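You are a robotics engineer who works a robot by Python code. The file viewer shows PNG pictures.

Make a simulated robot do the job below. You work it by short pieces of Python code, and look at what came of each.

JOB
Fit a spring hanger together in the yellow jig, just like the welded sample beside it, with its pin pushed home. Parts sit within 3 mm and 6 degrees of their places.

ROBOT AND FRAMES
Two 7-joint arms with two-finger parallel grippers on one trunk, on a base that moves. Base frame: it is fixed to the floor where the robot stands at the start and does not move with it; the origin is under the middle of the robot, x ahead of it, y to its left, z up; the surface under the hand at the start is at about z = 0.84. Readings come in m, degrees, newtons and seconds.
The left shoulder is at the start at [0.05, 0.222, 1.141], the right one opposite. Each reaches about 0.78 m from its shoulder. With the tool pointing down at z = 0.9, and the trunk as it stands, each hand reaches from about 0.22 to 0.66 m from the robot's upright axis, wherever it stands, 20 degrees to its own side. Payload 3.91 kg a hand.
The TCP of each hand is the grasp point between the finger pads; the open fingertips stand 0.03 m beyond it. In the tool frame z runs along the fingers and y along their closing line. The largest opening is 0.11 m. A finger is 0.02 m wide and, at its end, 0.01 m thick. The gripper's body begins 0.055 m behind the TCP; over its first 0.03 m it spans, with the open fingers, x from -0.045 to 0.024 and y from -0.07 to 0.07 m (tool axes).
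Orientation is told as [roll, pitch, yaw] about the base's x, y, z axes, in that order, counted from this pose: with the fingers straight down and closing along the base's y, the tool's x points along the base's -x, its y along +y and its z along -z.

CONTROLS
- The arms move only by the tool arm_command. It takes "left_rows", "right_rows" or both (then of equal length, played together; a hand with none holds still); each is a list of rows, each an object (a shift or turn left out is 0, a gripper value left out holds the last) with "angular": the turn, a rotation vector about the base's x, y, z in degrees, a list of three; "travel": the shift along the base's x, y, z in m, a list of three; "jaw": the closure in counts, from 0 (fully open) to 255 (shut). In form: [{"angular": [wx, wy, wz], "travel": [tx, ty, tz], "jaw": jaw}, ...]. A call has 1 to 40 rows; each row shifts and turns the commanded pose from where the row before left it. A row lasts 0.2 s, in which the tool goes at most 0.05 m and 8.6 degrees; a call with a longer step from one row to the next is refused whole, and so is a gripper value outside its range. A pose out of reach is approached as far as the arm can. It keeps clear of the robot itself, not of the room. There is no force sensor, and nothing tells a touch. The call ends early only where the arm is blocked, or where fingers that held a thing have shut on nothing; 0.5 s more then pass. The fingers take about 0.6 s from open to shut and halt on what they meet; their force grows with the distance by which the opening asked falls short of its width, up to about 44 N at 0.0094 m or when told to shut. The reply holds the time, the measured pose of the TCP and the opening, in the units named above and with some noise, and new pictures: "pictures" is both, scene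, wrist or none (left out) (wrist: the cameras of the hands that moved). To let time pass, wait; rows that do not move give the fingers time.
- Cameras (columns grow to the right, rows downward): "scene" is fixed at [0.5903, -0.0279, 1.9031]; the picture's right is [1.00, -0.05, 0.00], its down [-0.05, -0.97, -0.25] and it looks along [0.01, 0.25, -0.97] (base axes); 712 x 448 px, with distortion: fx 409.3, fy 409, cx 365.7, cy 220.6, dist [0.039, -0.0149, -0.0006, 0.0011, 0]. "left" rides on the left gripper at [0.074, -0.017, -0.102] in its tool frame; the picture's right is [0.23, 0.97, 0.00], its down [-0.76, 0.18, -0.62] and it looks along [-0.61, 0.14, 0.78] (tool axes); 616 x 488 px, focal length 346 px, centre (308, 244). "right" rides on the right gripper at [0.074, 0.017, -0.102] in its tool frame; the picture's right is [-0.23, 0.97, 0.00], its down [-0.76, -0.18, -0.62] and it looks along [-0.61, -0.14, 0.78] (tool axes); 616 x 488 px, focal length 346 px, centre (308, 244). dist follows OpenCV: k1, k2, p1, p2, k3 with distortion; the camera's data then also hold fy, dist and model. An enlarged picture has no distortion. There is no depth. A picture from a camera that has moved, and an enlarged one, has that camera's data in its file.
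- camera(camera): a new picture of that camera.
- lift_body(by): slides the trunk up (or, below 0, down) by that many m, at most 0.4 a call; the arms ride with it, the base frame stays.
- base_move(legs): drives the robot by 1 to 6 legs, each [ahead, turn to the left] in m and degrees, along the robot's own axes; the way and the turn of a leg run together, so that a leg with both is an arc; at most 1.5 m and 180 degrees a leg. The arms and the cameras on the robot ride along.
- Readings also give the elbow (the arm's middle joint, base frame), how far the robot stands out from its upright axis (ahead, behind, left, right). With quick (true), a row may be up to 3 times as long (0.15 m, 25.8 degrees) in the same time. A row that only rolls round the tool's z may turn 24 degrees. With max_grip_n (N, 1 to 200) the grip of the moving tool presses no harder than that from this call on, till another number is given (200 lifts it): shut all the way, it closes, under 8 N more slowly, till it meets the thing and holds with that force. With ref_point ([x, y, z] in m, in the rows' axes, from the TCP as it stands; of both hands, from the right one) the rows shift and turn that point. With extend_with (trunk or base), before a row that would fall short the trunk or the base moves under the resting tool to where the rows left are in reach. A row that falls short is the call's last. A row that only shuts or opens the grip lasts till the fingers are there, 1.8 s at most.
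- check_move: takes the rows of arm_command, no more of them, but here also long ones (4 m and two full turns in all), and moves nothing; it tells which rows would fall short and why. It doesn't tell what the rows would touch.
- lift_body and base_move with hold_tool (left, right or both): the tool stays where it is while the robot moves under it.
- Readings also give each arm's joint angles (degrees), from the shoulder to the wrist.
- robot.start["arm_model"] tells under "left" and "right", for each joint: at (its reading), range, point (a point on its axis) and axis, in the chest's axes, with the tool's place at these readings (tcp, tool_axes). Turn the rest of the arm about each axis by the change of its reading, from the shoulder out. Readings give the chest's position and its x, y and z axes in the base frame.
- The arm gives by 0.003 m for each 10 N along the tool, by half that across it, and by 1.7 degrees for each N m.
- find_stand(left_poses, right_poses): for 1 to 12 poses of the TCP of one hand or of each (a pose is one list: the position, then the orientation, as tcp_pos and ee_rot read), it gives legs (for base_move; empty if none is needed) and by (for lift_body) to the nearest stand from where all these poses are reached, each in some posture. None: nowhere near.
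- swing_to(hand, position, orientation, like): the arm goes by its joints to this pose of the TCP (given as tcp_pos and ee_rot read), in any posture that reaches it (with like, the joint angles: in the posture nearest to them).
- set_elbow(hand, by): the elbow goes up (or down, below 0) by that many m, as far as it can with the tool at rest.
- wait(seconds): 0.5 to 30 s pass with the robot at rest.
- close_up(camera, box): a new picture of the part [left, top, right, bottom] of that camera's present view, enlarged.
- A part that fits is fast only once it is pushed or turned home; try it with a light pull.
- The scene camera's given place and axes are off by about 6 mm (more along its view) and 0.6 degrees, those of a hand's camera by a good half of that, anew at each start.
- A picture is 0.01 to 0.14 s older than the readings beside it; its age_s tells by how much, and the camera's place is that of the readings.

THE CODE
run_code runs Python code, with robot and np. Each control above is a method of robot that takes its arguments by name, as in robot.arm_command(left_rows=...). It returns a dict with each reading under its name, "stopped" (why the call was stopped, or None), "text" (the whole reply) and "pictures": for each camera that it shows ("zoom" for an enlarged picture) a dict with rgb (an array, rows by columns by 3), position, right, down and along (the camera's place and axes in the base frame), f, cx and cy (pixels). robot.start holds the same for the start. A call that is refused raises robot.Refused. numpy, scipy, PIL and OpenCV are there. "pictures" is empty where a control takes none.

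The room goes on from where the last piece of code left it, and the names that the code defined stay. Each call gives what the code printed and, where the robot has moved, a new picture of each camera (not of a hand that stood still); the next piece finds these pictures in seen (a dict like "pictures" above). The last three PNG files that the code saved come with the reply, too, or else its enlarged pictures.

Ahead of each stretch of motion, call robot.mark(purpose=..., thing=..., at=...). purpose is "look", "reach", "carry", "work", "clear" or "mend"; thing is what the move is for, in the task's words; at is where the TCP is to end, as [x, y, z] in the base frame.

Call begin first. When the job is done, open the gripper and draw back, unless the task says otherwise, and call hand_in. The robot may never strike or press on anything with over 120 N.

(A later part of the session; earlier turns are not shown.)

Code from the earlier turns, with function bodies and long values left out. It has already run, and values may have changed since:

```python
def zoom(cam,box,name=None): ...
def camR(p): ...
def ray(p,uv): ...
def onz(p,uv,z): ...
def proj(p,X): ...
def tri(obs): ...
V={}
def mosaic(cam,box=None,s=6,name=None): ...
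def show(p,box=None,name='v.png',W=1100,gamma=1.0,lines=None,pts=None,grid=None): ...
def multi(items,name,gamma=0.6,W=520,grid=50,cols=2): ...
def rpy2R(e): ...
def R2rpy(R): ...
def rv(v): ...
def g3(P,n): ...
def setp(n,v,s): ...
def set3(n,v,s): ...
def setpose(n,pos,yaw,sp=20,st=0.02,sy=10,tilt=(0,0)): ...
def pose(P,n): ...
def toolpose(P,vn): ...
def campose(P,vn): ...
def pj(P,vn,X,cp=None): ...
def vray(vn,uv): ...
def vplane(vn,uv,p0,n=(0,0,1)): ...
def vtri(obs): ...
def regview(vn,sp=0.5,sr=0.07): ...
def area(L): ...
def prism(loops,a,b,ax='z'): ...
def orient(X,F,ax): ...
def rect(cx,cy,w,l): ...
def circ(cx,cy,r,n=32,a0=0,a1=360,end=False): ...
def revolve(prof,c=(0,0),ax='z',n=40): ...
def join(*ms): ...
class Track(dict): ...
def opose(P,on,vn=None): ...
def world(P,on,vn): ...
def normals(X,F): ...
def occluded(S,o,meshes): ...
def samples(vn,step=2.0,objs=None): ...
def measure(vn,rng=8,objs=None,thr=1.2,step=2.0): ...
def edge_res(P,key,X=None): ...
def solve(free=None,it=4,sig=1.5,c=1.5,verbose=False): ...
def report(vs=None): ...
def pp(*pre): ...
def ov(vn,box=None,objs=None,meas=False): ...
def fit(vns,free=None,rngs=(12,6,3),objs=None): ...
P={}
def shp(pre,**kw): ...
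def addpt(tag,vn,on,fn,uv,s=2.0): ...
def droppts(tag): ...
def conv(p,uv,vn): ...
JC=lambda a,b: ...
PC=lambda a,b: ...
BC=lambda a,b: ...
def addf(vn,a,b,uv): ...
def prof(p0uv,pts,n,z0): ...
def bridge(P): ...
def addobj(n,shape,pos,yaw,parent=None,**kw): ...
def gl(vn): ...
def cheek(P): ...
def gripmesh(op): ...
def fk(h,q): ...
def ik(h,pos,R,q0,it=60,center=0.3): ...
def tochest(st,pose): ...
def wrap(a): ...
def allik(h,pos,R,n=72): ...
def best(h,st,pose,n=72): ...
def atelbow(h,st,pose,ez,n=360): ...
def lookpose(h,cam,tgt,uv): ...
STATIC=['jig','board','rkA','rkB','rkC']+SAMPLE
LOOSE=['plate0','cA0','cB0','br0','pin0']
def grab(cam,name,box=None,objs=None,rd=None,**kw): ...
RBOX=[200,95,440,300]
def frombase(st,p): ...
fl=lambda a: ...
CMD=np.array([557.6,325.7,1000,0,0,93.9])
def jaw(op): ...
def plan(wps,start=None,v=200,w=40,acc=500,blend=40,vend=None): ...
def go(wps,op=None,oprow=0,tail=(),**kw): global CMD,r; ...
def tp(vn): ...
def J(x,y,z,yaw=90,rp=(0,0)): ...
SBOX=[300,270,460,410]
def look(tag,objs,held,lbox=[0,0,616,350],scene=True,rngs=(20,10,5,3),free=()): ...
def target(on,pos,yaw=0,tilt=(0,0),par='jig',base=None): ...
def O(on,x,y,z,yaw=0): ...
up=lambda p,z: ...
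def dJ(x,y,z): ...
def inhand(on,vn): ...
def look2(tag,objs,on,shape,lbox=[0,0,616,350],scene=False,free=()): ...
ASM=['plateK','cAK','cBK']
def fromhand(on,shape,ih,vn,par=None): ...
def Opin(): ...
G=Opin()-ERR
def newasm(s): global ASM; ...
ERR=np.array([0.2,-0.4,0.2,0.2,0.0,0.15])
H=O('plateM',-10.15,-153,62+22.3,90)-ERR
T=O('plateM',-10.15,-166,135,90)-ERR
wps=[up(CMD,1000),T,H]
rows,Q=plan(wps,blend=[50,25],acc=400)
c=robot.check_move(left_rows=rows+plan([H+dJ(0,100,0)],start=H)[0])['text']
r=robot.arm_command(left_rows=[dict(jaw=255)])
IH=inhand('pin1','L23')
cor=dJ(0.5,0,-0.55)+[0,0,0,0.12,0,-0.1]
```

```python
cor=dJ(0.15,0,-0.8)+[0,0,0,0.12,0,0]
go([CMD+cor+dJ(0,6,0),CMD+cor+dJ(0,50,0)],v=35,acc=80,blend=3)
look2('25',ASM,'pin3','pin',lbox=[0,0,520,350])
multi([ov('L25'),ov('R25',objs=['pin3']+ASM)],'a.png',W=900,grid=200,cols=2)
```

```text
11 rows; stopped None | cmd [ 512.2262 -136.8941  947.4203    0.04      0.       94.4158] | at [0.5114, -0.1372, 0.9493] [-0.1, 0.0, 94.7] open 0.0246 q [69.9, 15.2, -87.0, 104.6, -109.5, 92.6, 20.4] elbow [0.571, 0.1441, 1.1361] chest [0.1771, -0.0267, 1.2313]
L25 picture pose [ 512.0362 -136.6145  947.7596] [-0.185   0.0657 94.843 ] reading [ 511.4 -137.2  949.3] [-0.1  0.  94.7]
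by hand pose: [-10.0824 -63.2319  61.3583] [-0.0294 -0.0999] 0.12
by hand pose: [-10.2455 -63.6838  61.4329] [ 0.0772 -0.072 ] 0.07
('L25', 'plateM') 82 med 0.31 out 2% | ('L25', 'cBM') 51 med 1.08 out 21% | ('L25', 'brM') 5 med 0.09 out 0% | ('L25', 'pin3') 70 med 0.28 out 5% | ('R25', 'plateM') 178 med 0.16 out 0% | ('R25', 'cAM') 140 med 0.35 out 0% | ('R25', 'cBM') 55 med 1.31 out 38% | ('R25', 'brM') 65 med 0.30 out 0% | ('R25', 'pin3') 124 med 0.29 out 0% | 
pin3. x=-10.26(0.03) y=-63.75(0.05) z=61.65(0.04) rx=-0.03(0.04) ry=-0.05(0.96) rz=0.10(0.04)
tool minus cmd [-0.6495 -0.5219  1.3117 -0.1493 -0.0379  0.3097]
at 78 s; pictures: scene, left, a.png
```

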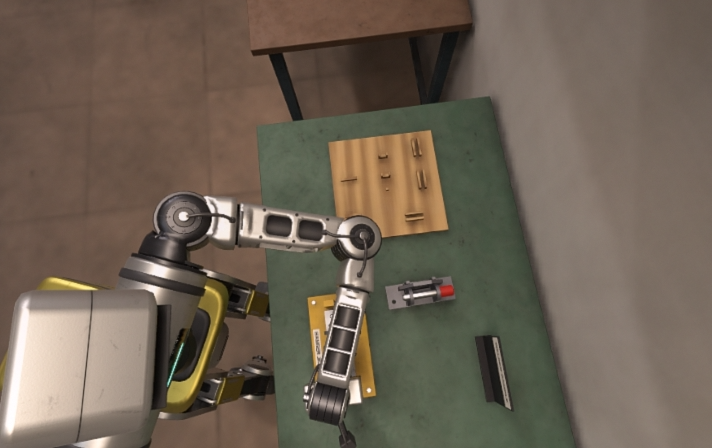

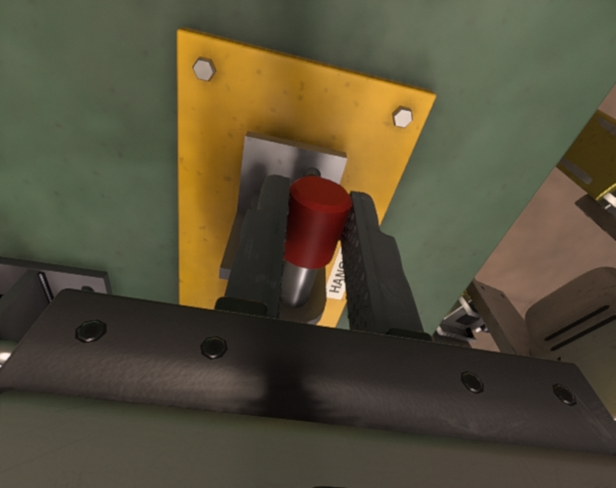

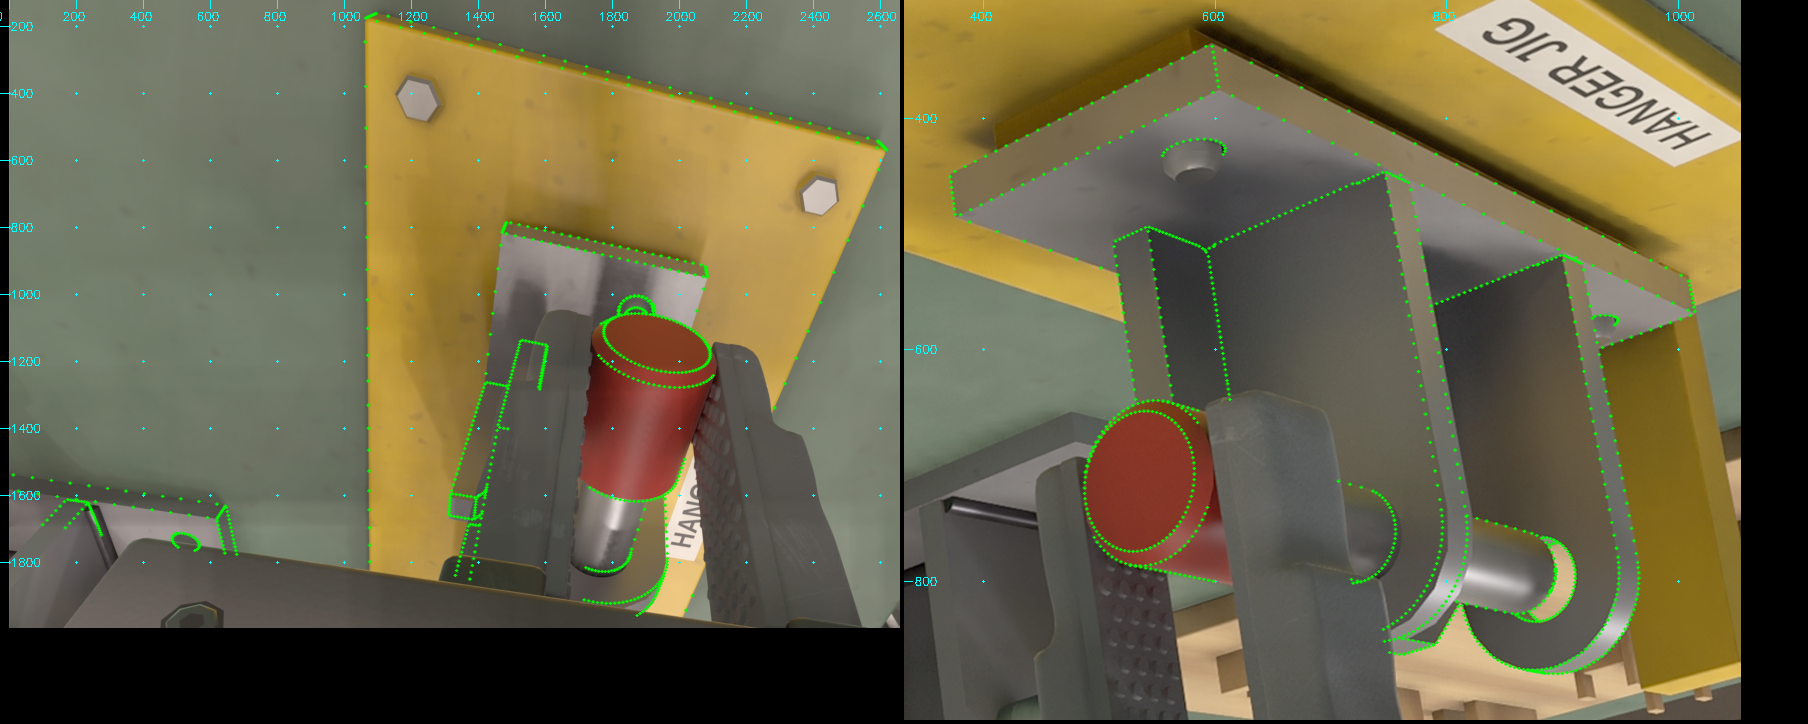

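```python
cor=dJ(0.1,0,0.3)
go([CMD+cor+dJ(0,2,0),CMD+cor+dJ(0,21,0)],v=18,acc=60,blend=1)
def carryasm(s):
    old=list(ASM);vals={n:{k:P[n+'.'+k] for k in('x','y','z','rx','ry','rz')} for n in old};newasm(s)
    for a,b in zip(old,ASM):
        for k,v in vals[a].items(): P[b+'.'+k]=v
carryasm('N');P['cBN.rx']=-1.0
look2('26',ASM,'pin4','pin',lbox=[0,0,520,350],free=[a+'.' for a in ASM])
multi([ov('L26',objs=['pin4']+ASM),ov('R26',objs=['pin4']+ASM)],'a.png',W=900,grid=200,cols=2)
```

```text
8 rows; stopped None | cmd [ 510.6398 -115.954   947.7268    0.04      0.       94.4158] | at [0.5089, -0.116, 0.9487] [0.0, 0.1, 94.7] open 0.0246 q [69.6, 19.3, -87.0, 109.2, -109.6, 92.6, 21.0] elbow [0.5705, 0.1634, 1.1344] chest [0.1771, -0.0267, 1.2313]
L26 picture pose [ 509.9113 -116.3143  949.1362] [-0.1004  0.026  94.739 ] reading [ 508.9 -116.   948.7] [ 0.   0.1 94.7]
by hand pose: [-10.7171 -42.3742  61.727 ] [-0.0595 -0.0076] 0.07
by hand pose: [-10.3552 -42.2651  62.9198] [-0.3178 -0.037 ] 0.11
('L26', 'plateN') 98 med 0.18 out 2% | ('L26', 'cAN') 24 med 0.10 out 0% | ('L26', 'cBN') 94 med 0.41 out 4% | ('L26', 'brN') 55 med 0.16 out 0% | ('L26', 'pin4') 77 med 0.40 out 12% | ('R26', 'plateN') 178 med 0.17 out 0% | ('R26', 'cAN') 135 med 0.29 out 0% | ('R26', 'cBN') 80 med 0.37 out 2% | ('R26', 'brN') 84 med 0.11 out 0% | ('R26', 'pin4') 102 med 0.23 out 0% | 
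pin4. x=-10.33(0.11) y=-42.30(0.06) z=62.22(0.06) rx=-0.16(0.07) ry=0.06(0.98) rz=0.12(0.07)
plateN. x=-0.31(0.05) y=0.21(0.04) z=8.23(0.05) rx=-0.00(0.03) ry=0.02(0.09) rz=0.03(0.04)
cAN. x=-0.14(0.10) y=32.48(0.31) z=0.03(0.10) rx=0.11(0.32) ry=-0.09(0.18) rz=0.86(0.38)
cBN. x=-0.08(0.06) y=-31.72(0.10) z=-0.04(0.09) rx=-0.07(0.10) ry=0.06(0.11) rz=0.12(0.12)
brN. x=15.98(0.20) y=0.44(0.08) z=0.01(0.13) rx=-0.03(0.12) ry=0.08(0.12) rz=-0.10(0.20)
tool minus cmd [-0.877  -0.0839  1.753  -0.0973  0.0783  0.2951]
at 79 s; pictures: scene, left, a.png
```

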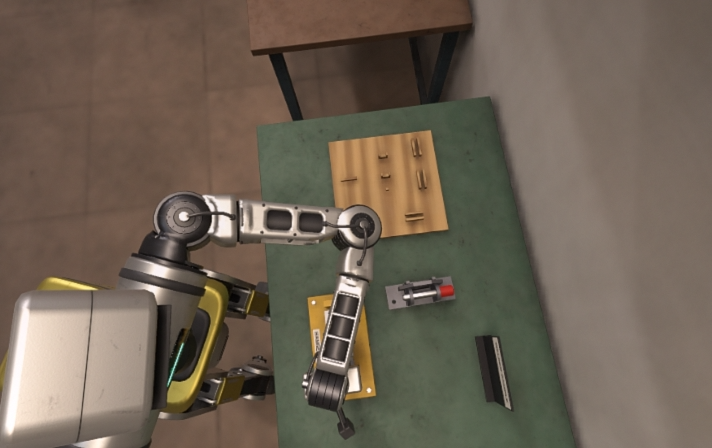

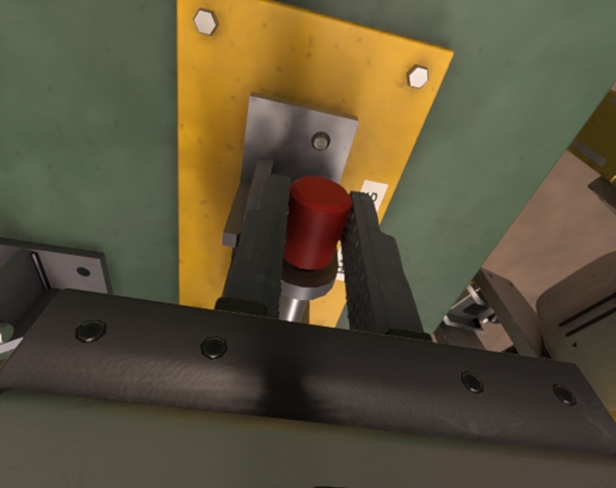

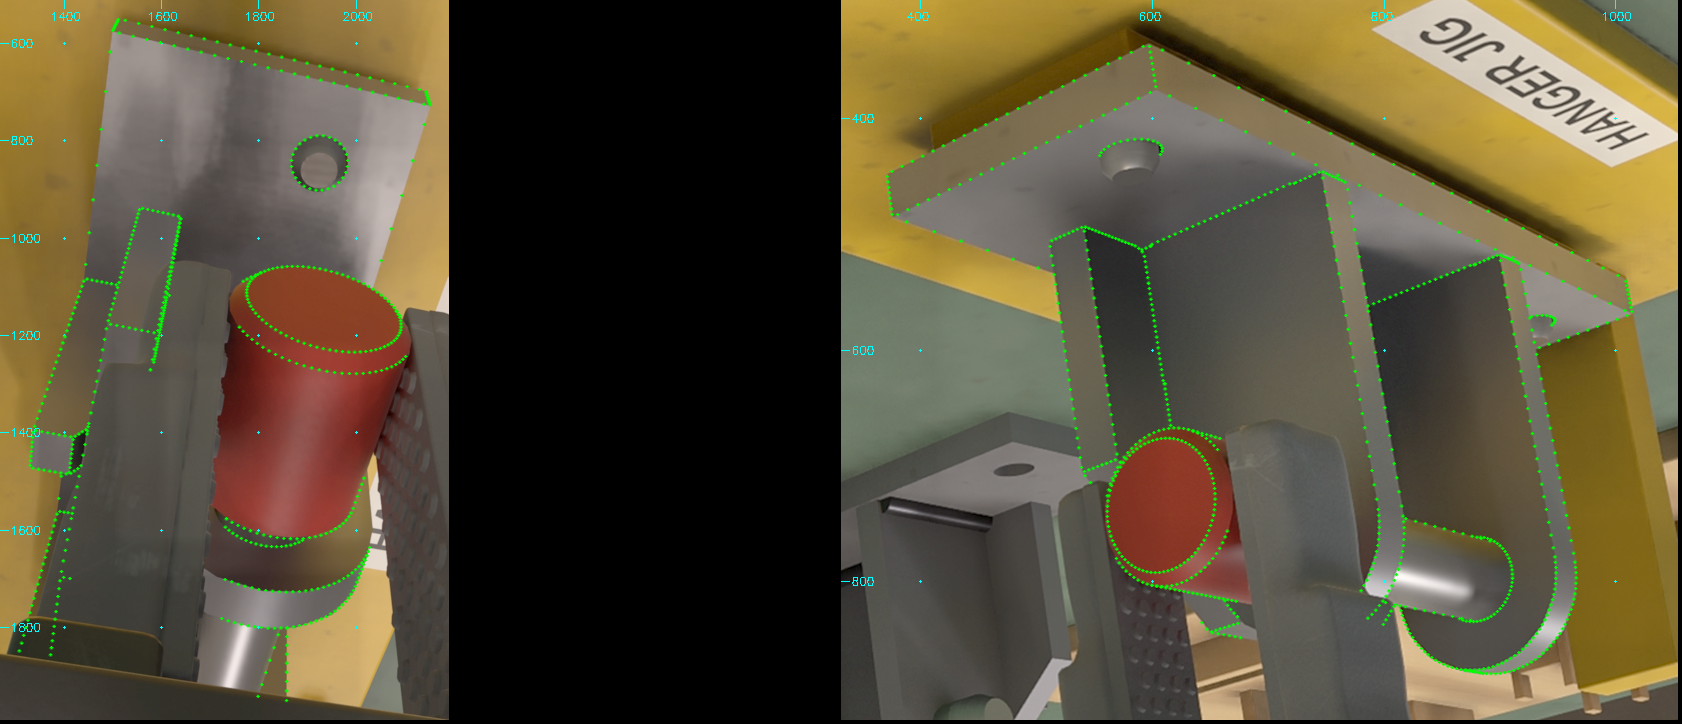

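```python
go([CMD+dJ(0.1,9.0,-0.2)],v=10,acc=40)
carryasm('Q');P['cBQ.rx']=-0.8
look2('27',ASM,'pin5','pin',lbox=[0,0,520,350],free=[a+'.' for a in ASM]);pp('spin.','sc2.')
print(inhand('pin5','L27')[1],IH[1])
multi([ov('L27',objs=['pin5']+ASM),ov('R27',objs=['pin5']+ASM)],'a.png',W=900,grid=200,cols=2)
```

```text
7 rows; stopped None | cmd [ 510.0169 -106.9749  947.5295    0.04      0.       94.4158] | at [0.5088, -0.107, 0.9484] [-0.2, 0.3, 94.7] open 0.0246 q [69.5, 20.9, -87.0, 110.9, -109.7, 92.4, 21.1] elbow [0.5697, 0.1744, 1.1333] chest [0.1771, -0.0269, 1.2313]
L27 picture pose [ 509.2404 -109.5217  951.1719] [-0.1245  0.3028 94.7825] reading [ 508.8 -107.   948.4] [-0.2  0.3 94.7]
by hand pose: [-10.413  -34.5854  62.5218] [-0.2882 -0.1349] 0.13
by hand pose: [-10.1003 -34.6167  62.1581] [-0.1403 -0.0302] 0.1
('L27', 'plateQ') 101 med 0.18 out 1% | ('L27', 'cAQ') 31 med 0.12 out 0% | ('L27', 'cBQ') 82 med 0.26 out 4% | ('L27', 'brQ') 70 med 0.20 out 4% | ('L27', 'pin5') 77 med 0.26 out 11% | ('R27', 'plateQ') 177 med 0.15 out 0% | ('R27', 'cAQ') 129 med 0.27 out 0% | ('R27', 'cBQ') 80 med 0.33 out 0% | ('R27', 'brQ') 92 med 0.10 out 2% | ('R27', 'pin5') 101 med 0.29 out 5% | 
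pin5. x=-10.16(0.11) y=-34.62(0.06) z=62.31(0.06) rx=-0.29(0.07) ry=-0.10(0.97) rz=0.16(0.06)
plateQ. x=-0.32(0.05) y=0.19(0.03) z=8.26(0.05) rx=-0.01(0.03) ry=0.02(0.09) rz=0.02(0.04)
cAQ. x=-0.15(0.10) y=32.42(0.30) z=0.01(0.10) rx=0.11(0.28) ry=-0.07(0.16) rz=0.81(0.41)
cBQ. x=-0.15(0.06) y=-31.89(0.10) z=0.08(0.09) rx=-2.02(0.09) ry=0.04(0.11) rz=-0.44(0.12)
brQ. x=16.01(0.16) y=0.45(0.08) z=-0.00(0.12) rx=-0.03(0.11) ry=0.00(0.11) rz=-0.11(0.16)
tool minus cmd [-0.7362 -1.3096  2.0733 -0.1395  0.258   0.3103]
spin. x=-9.99(0.03) y=-36.92(0.05) z=61.78(0.03) rx=-0.01(0.01) ry=0.00(0.02) rz=0.01(0.02)
sc2. x=0.00(0.01) y=-31.99(0.03) z=0.00(0.01) rx=-0.00(0.02) ry=0.00(0.02) rz=-0.00(0.02)
[-20.3297   0.0024  22.4862] [-20.3477   0.0012  22.4734]
at 81 s; pictures: scene, left, a.png
```

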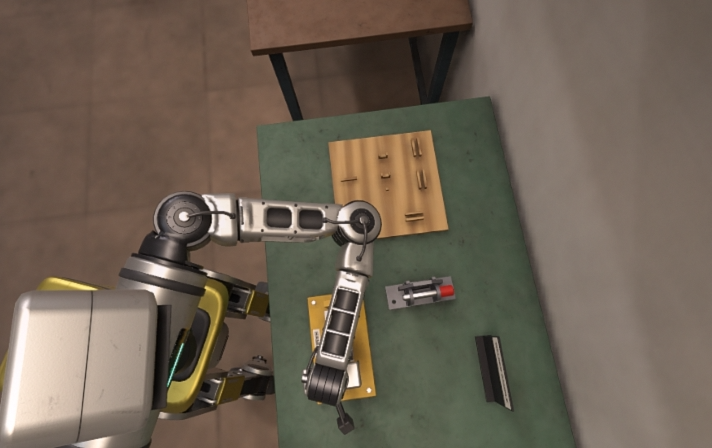

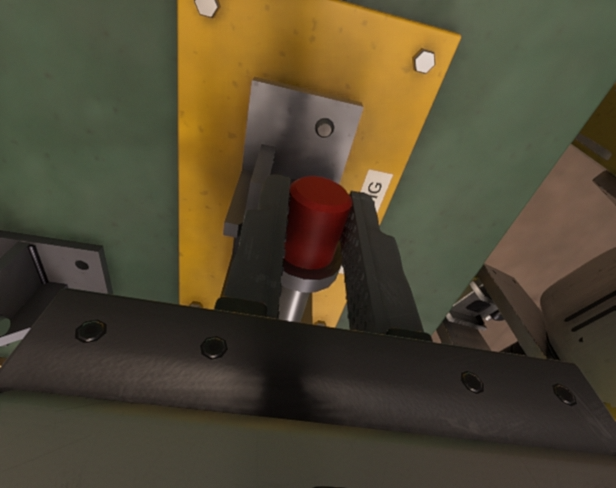

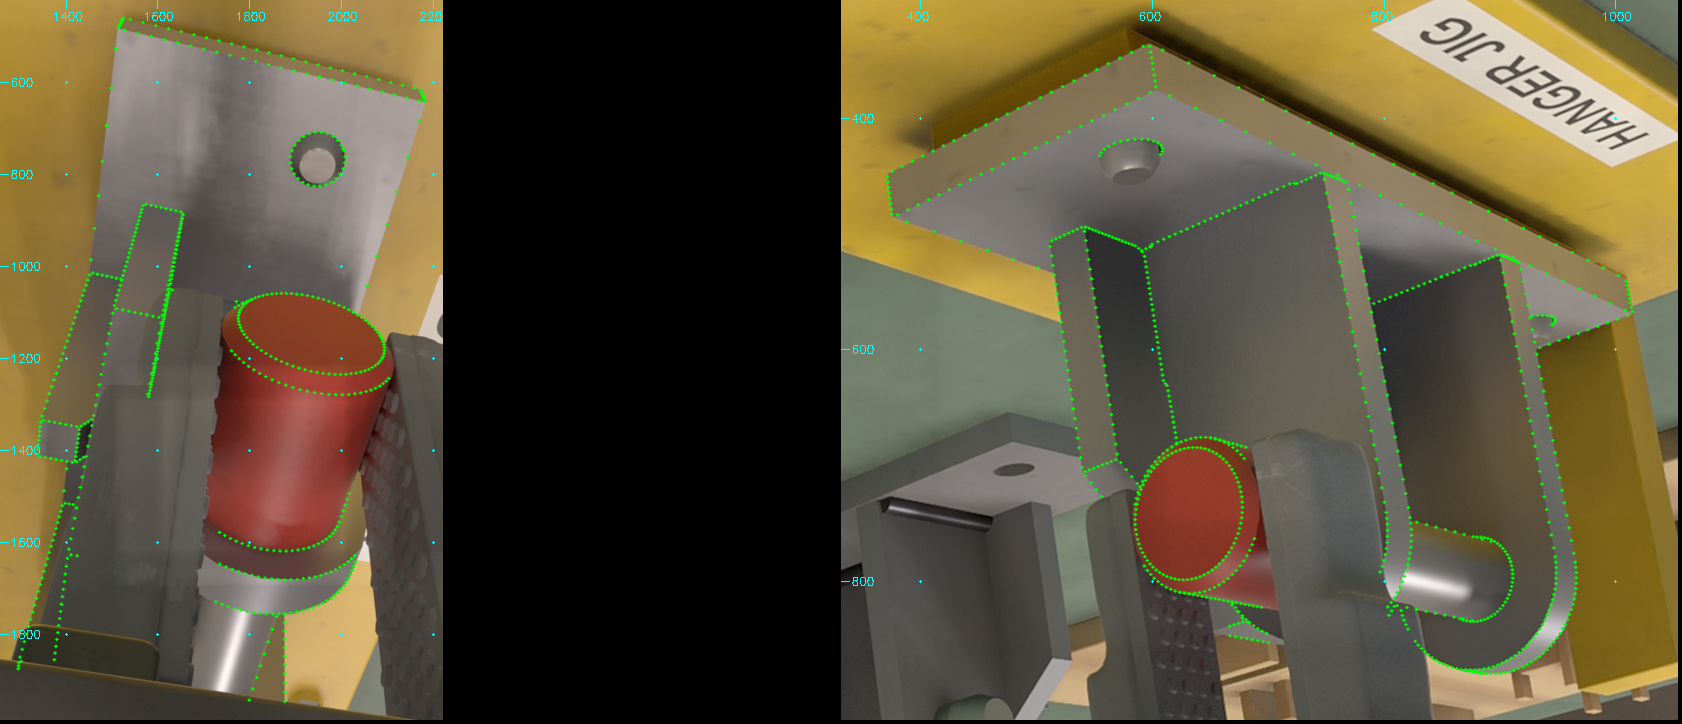

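```python
go([CMD+dJ(0,-2.7,-0.25)],v=5,acc=30)
carryasm('T');P['cBT.rx']=-0.3
look2('28',ASM,'pin6','pin',lbox=[0,0,520,350],free=[a+'.' for a in ASM])
multi([ov('L28',objs=['pin6']+ASM),ov('R28',objs=['pin6']+ASM)],'a.png',W=900,grid=200,cols=2)
```

```text
4 rows; stopped None | cmd [ 510.2337 -109.6661  947.2787    0.04      0.       94.4158] | at [0.5093, -0.1083, 0.9479] [-0.1, -0.1, 94.8] open 0.0246 q [69.5, 20.5, -87.1, 110.5, -109.7, 92.6, 21.0] elbow [0.5715, 0.1721, 1.1339] chest [0.1772, -0.0267, 1.2313]
L28 picture pose [ 509.6011 -109.4943  949.2046] [-0.0547  0.061  94.766 ] reading [ 509.3 -108.3  947.9] [-0.1 -0.1 94.8]
by hand pose: [-10.0643 -35.1199  61.3658] [ 0.0427 -0.0443] 0.17
by hand pose: [ -9.9574 -35.3231  61.3059] [ 0.1986 -0.0475] 0.12
('L28', 'plateT') 95 med 0.19 out 3% | ('L28', 'cAT') 30 med 0.12 out 0% | ('L28', 'cBT') 79 med 0.27 out 5% | ('L28', 'brT') 69 med 0.25 out 5% | ('L28', 'pin6') 76 med 0.29 out 9% | ('R28', 'plateT') 177 med 0.18 out 0% | ('R28', 'cAT') 131 med 0.28 out 1% | ('R28', 'cBT') 79 med 0.34 out 1% | ('R28', 'brT') 90 med 0.15 out 0% | ('R28', 'pin6') 102 med 0.24 out 0% | 
pin6. x=-9.97(0.11) y=-35.45(0.06) z=61.88(0.06) rx=-0.05(0.07) ry=-0.09(0.97) rz=0.20(0.06)
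plateT. x=-0.27(0.05) y=0.39(0.03) z=8.16(0.05) rx=0.01(0.03) ry=0.04(0.10) rz=-0.00(0.04)
cAT. x=-0.16(0.10) y=32.36(0.30) z=0.04(0.10) rx=0.03(0.29) ry=-0.05(0.16) rz=0.77(0.41)
cBT. x=-0.14(0.06) y=-31.84(0.11) z=0.02(0.09) rx=-1.18(0.10) ry=0.04(0.11) rz=-0.28(0.12)
brT. x=16.27(0.18) y=0.42(0.08) z=0.10(0.12) rx=0.01(0.12) ry=-0.01(0.12) rz=-0.41(0.18)
tool minus cmd [-0.6491  0.7272  1.5491 -0.0988 -0.0477  0.3212]
at 82 s; pictures: scene, a.png
```

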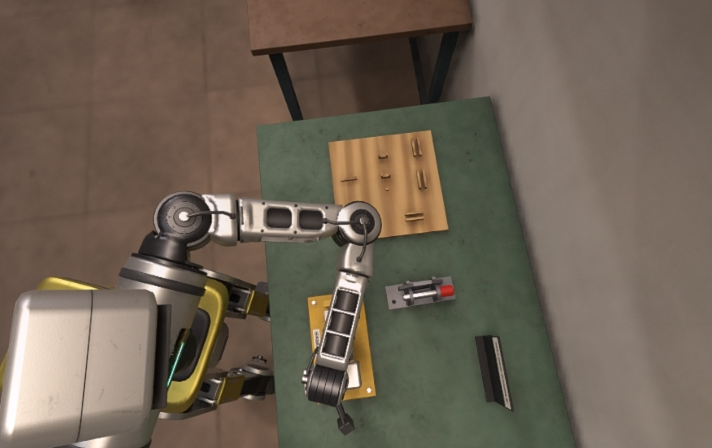

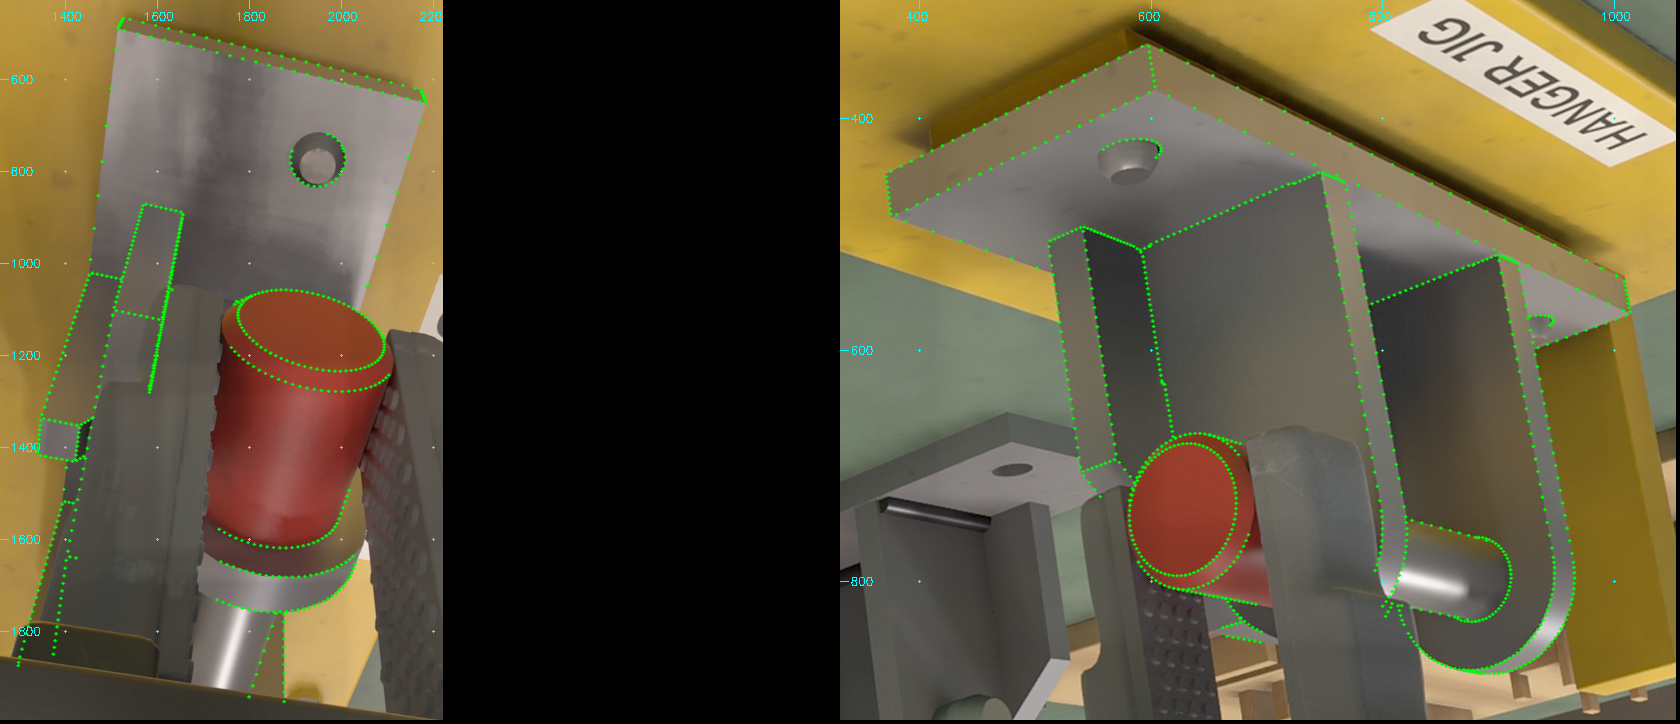

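```python
go([CMD+dJ(0,-0.9,0)],v=4,acc=30)
carryasm('U');P['cBU.rx']=-0.2
look2('29',ASM,'pin7','pin',lbox=[0,0,520,350],free=[a+'.' for a in ASM])
multi([ov('L29',objs=['pin7']+ASM),ov('R29',objs=['pin7']+ASM)],'a.png',W=900,grid=200,cols=2)
```

```text
3 rows; stopped None | cmd [ 510.3059 -110.5632  947.2784    0.04      0.       94.4158] | at [0.5094, -0.1103, 0.9495] [-0.2, 0.0, 94.7] open 0.0246 q [69.5, 20.3, -87.1, 110.4, -109.7, 92.6, 21.1] elbow [0.5705, 0.1722, 1.1346] chest [0.1772, -0.0267, 1.2313]
L29 picture pose [ 509.725  -110.5465  949.6586] [-0.1592 -0.0049 94.7283] reading [ 509.4 -110.3  949.5] [-0.2  0.  94.7]
by hand pose: [-10.0736 -36.8346  62.4909] [ 0.0061 -0.1741] 0.13
by hand pose: [-10.5882 -36.531   61.962 ] [-0.0452 -0.088 ] 0.11
('L29', 'plateU') 94 med 0.19 out 3% | ('L29', 'cAU') 31 med 0.11 out 3% | ('L29', 'cBU') 79 med 0.35 out 3% | ('L29', 'brU') 67 med 0.21 out 7% | ('L29', 'pin7') 76 med 0.30 out 10% | ('R29', 'plateU') 177 med 0.16 out 0% | ('R29', 'cAU') 124 med 0.31 out 1% | ('R29', 'cBU') 82 med 0.32 out 1% | ('R29', 'brU') 87 med 0.07 out 0% | ('R29', 'pin7') 100 med 0.24 out 1% | 
pin7. x=-10.56(0.11) y=-36.64(0.06) z=61.91(0.06) rx=-0.11(0.07) ry=-0.10(0.97) rz=0.14(0.06)
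plateU. x=-0.26(0.05) y=0.40(0.03) z=8.16(0.05) rx=0.01(0.03) ry=0.04(0.10) rz=0.00(0.04)
cAU. x=-0.15(0.09) y=32.27(0.16) z=0.00(0.09) rx=-0.09(0.23) ry=-0.03(0.14) rz=0.63(0.28)
cBU. x=-0.11(0.06) y=-31.76(0.12) z=-0.04(0.09) rx=0.01(0.11) ry=0.04(0.11) rz=-0.24(0.12)
brU. x=16.01(0.18) y=0.42(0.09) z=0.12(0.12) rx=0.02(0.12) ry=0.00(0.12) rz=-0.13(0.17)
tool minus cmd [-1.2374  0.3982  1.6395 -0.129  -0.0007  0.2712]
at 83 s; pictures: scene, a.png
```

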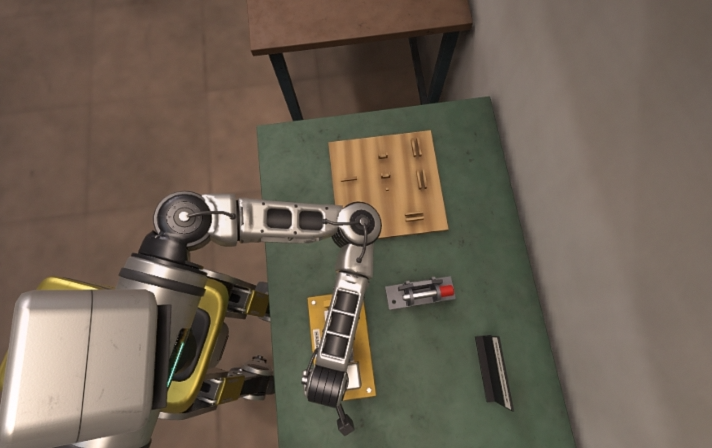

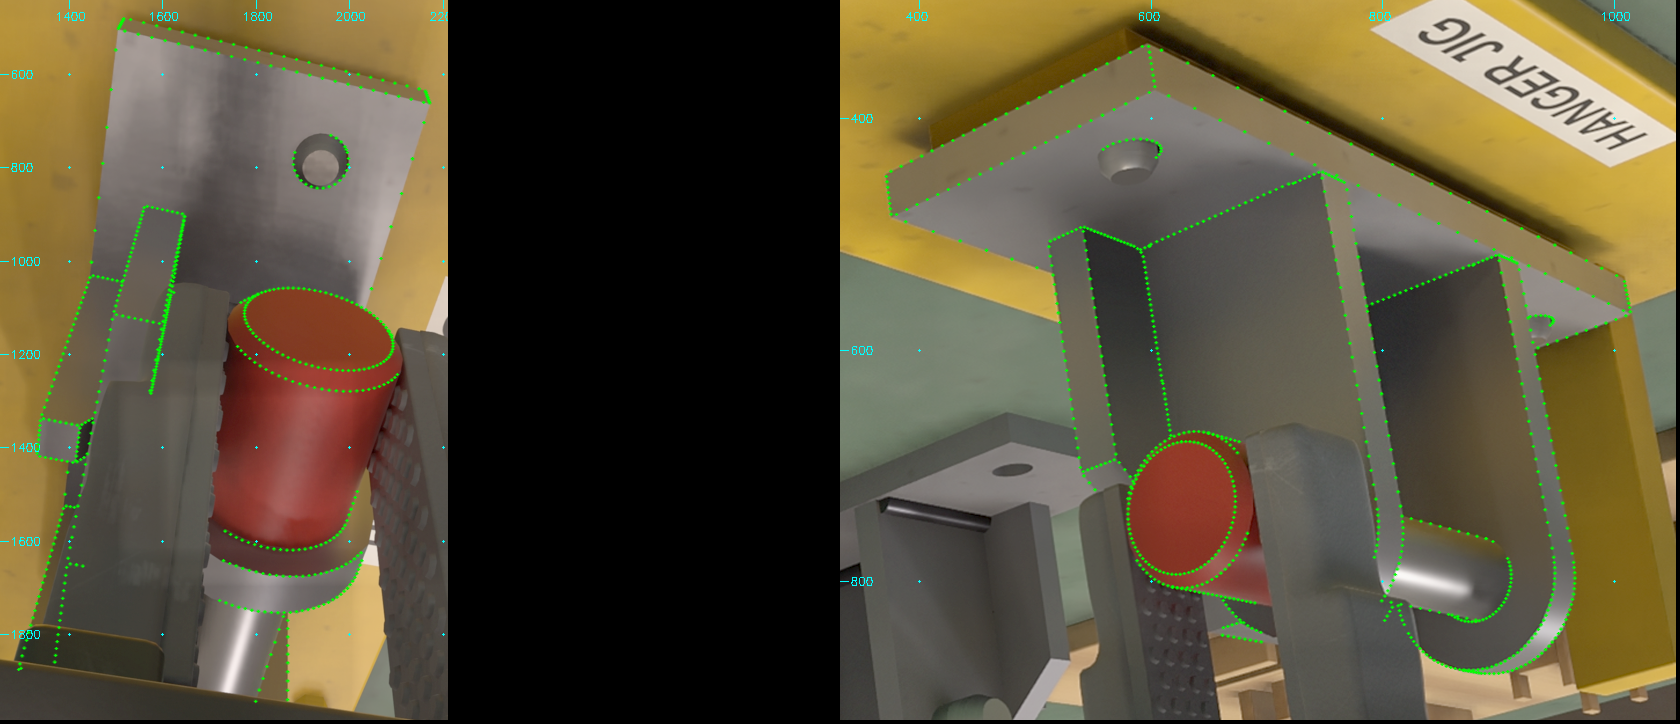

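```python
E=CMD+dJ(0,-8,125)
c=robot.check_move(left_rows=plan([E],v=150,acc=350)[0])['text'];print(c);assert 'every row' in c
robot.mark(purpose='clear',thing='pin',at=fl(E[:3]/1000))
r=robot.arm_command(left_rows=[dict(jaw=jaw(44))]);print(r['left_opening'])
go([E],v=150,acc=350,op=110,oprow=2)
carryasm('W');addobj('pinW','pin',[-10.2,-36.6,61.7],0,'plateW',sp=3,st=1,sy=1)
objs=STATIC+ASM+['pinW']
grab('left','L30',[0,0,520,350],objs=objs,rd=r)
grab('right','R30',RBOX,objs=objs,holder='L30',tool=toolpose(P,'R2'));regview('R30',0.1,0.02)
fit(['L30'],free=['L30.'],rngs=(25,12,6,3));fit(['L30','R30'],free=['L30.','R30.','pinW.']+[a+'.' for a in ASM],rngs=(6,4,3))
report(['L30','R30']);pp(*[a+'.' for a in ASM],'pinW.');print('sample');pp('sc1.','sc2.','sbr.','spin.')
multi([(V['L30'],[0,0,2700,1900]),(V['R30'],None)],'a.png',W=950,grid=None,cols=2,gamma=0.7)
```

```text
every row is in reach
0.044
8 rows; stopped None | cmd [ 510.9437 -118.5765 1072.2759    0.04      0.       94.4158] | at [0.51, -0.1168, 1.0747] [0.2, 0.3, 94.6] open 0.1101 q [86.9, 18.6, -80.6, 111.5, -89.7, 98.6, 24.5] elbow [0.5864, 0.1567, 1.2196] chest [0.177, -0.0267, 1.2314]
L30 picture pose [ 508.7298 -116.7927 1075.0579] [ 0.0559  0.2005 94.6036] reading [ 510.  -116.8 1074.7] [ 0.2  0.3 94.6]
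('L30', 'jig') 254 med 0.48 out 14% | ('L30', 'board') 33 med 0.70 out 3% | ('L30', 'splate') 83 med 0.17 out 4% | ('L30', 'sc1') 104 med 0.42 out 4% | ('L30', 'sc2') 80 med 0.25 out 1% | ('L30', 'sbr') 84 med 0.26 out 1% | ('L30', 'spin') 31 med 0.38 out 6% | ('L30', 'plateW') 124 med 0.15 out 0% | ('L30', 'cAW') 183 med 0.32 out 0% | ('L30', 'cBW') 165 med 0.32 out 0% | ('L30', 'brW') 250 med 0.36 out 5% | ('L30', 'pinW') 174 med 0.40 out 5% | ('R30', 'jig') 345 med 0.43 out 6% | ('R30', 'board') 98 med 0.39 out 0% | ('R30', 'rkA') 188 med 0.30 out 1% | ('R30', 'rkB') 186 med 0.25 out 0% | ('R30', 'rkC') 143 med 0.27 out 2% | ('R30', 'splate') 182 med 0.16 out 0% | ('R30', 'sc1') 123 med 0.26 out 4% | ('R30', 'sc2') 134 med 0.16 out 1% | ('R30', 'sbr') 143 med 0.13 out 1% | ('R30', 'spin') 133 med 0.30 out 2% | ('R30', 'plateW') 177 med 0.15 out 0% | ('R30', 'cAW') 132 med 0.33 out 0% | ('R30', 'cBW') 128 med 0.31 out 0% | ('R30', 'brW') 131 med 0.13 out 0% | ('R30', 'pinW') 147 med 0.30 out 2% | 
plateW. x=-0.28(0.05) y=0.26(0.04) z=8.21(0.05) rx=-0.00(0.03) ry=0.00(0.09) rz=0.01(0.04)
cAW. x=-0.20(0.08) y=32.23(0.10) z=-0.02(0.08) rx=0.03(0.10) ry=0.04(0.11) rz=0.48(0.13)
cBW. x=-0.19(0.06) y=-31.82(0.09) z=0.03(0.07) rx=0.00(0.08) ry=0.07(0.11) rz=-0.13(0.10)
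brW. x=15.90(0.06) y=0.45(0.08) z=0.07(0.08) rx=0.00(0.08) ry=-0.08(0.10) rz=0.02(0.04)
pinW. x=-10.29(0.11) y=-36.73(0.06) z=61.49(0.05) rx=0.04(0.05) ry=-0.21(0.97) rz=0.07(0.05)
sample
sc1. x=-0.00(0.01) y=32.00(0.03) z=0.01(0.01) rx=-0.00(0.02) ry=0.01(0.02) rz=-0.00(0.02)
sc2. x=0.00(0.01) y=-31.99(0.03) z=0.00(0.01) rx=-0.00(0.02) ry=0.00(0.02) rz=-0.00(0.02)
sbr. x=16.28(0.03) y=0.04(0.03) z=0.06(0.03) rx=0.01(0.02) ry=-0.00(0.02) rz=-0.00(0.02)
spin. x=-9.99(0.03) y=-36.92(0.05) z=61.78(0.03) rx=-0.01(0.01) ry=0.00(0.02) rz=0.01(0.02)
at 86 s; pictures: scene, left, a.png
```

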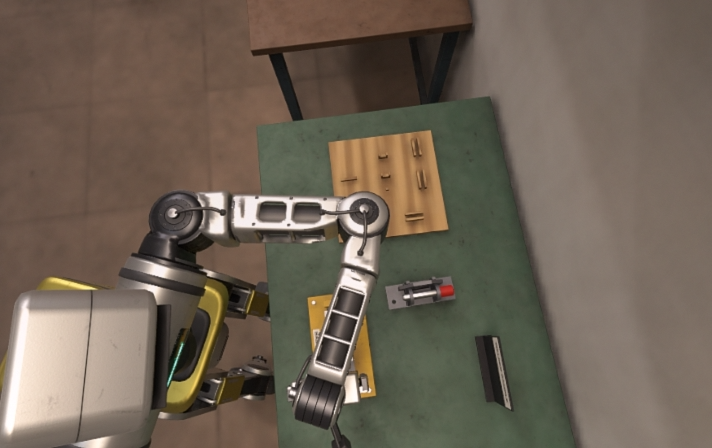

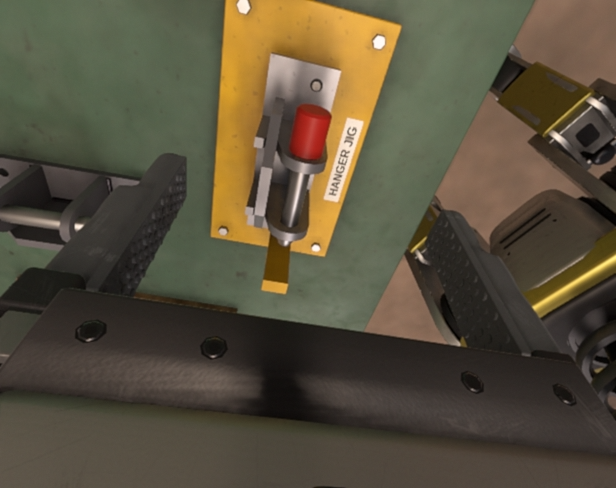

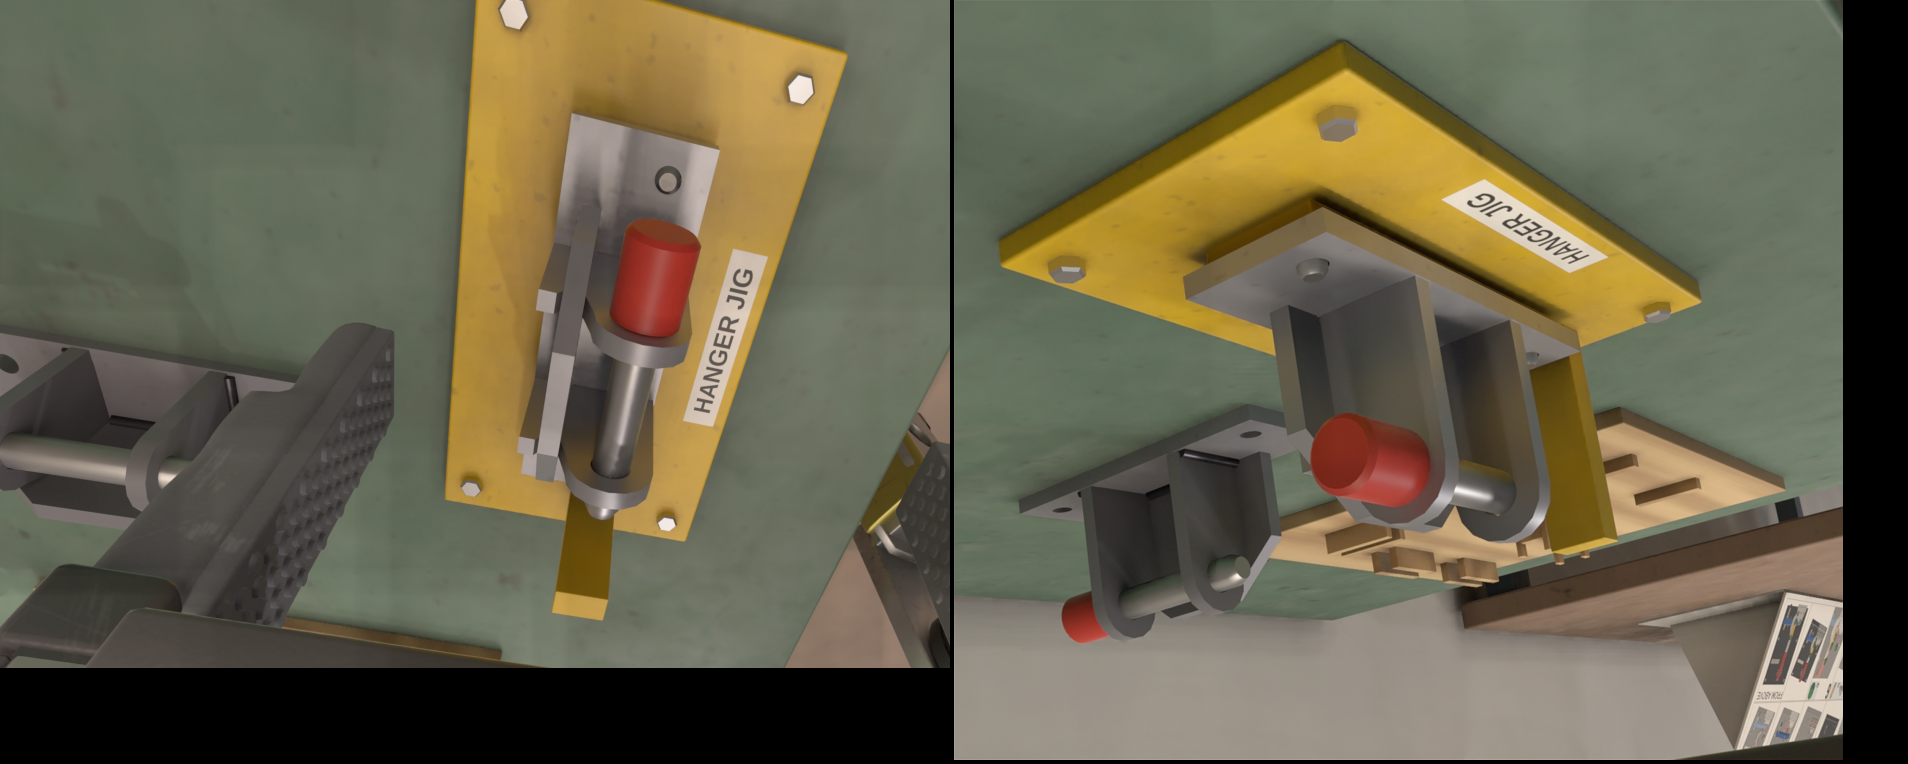

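Request:
hand_in()

```text
Handed in.
```

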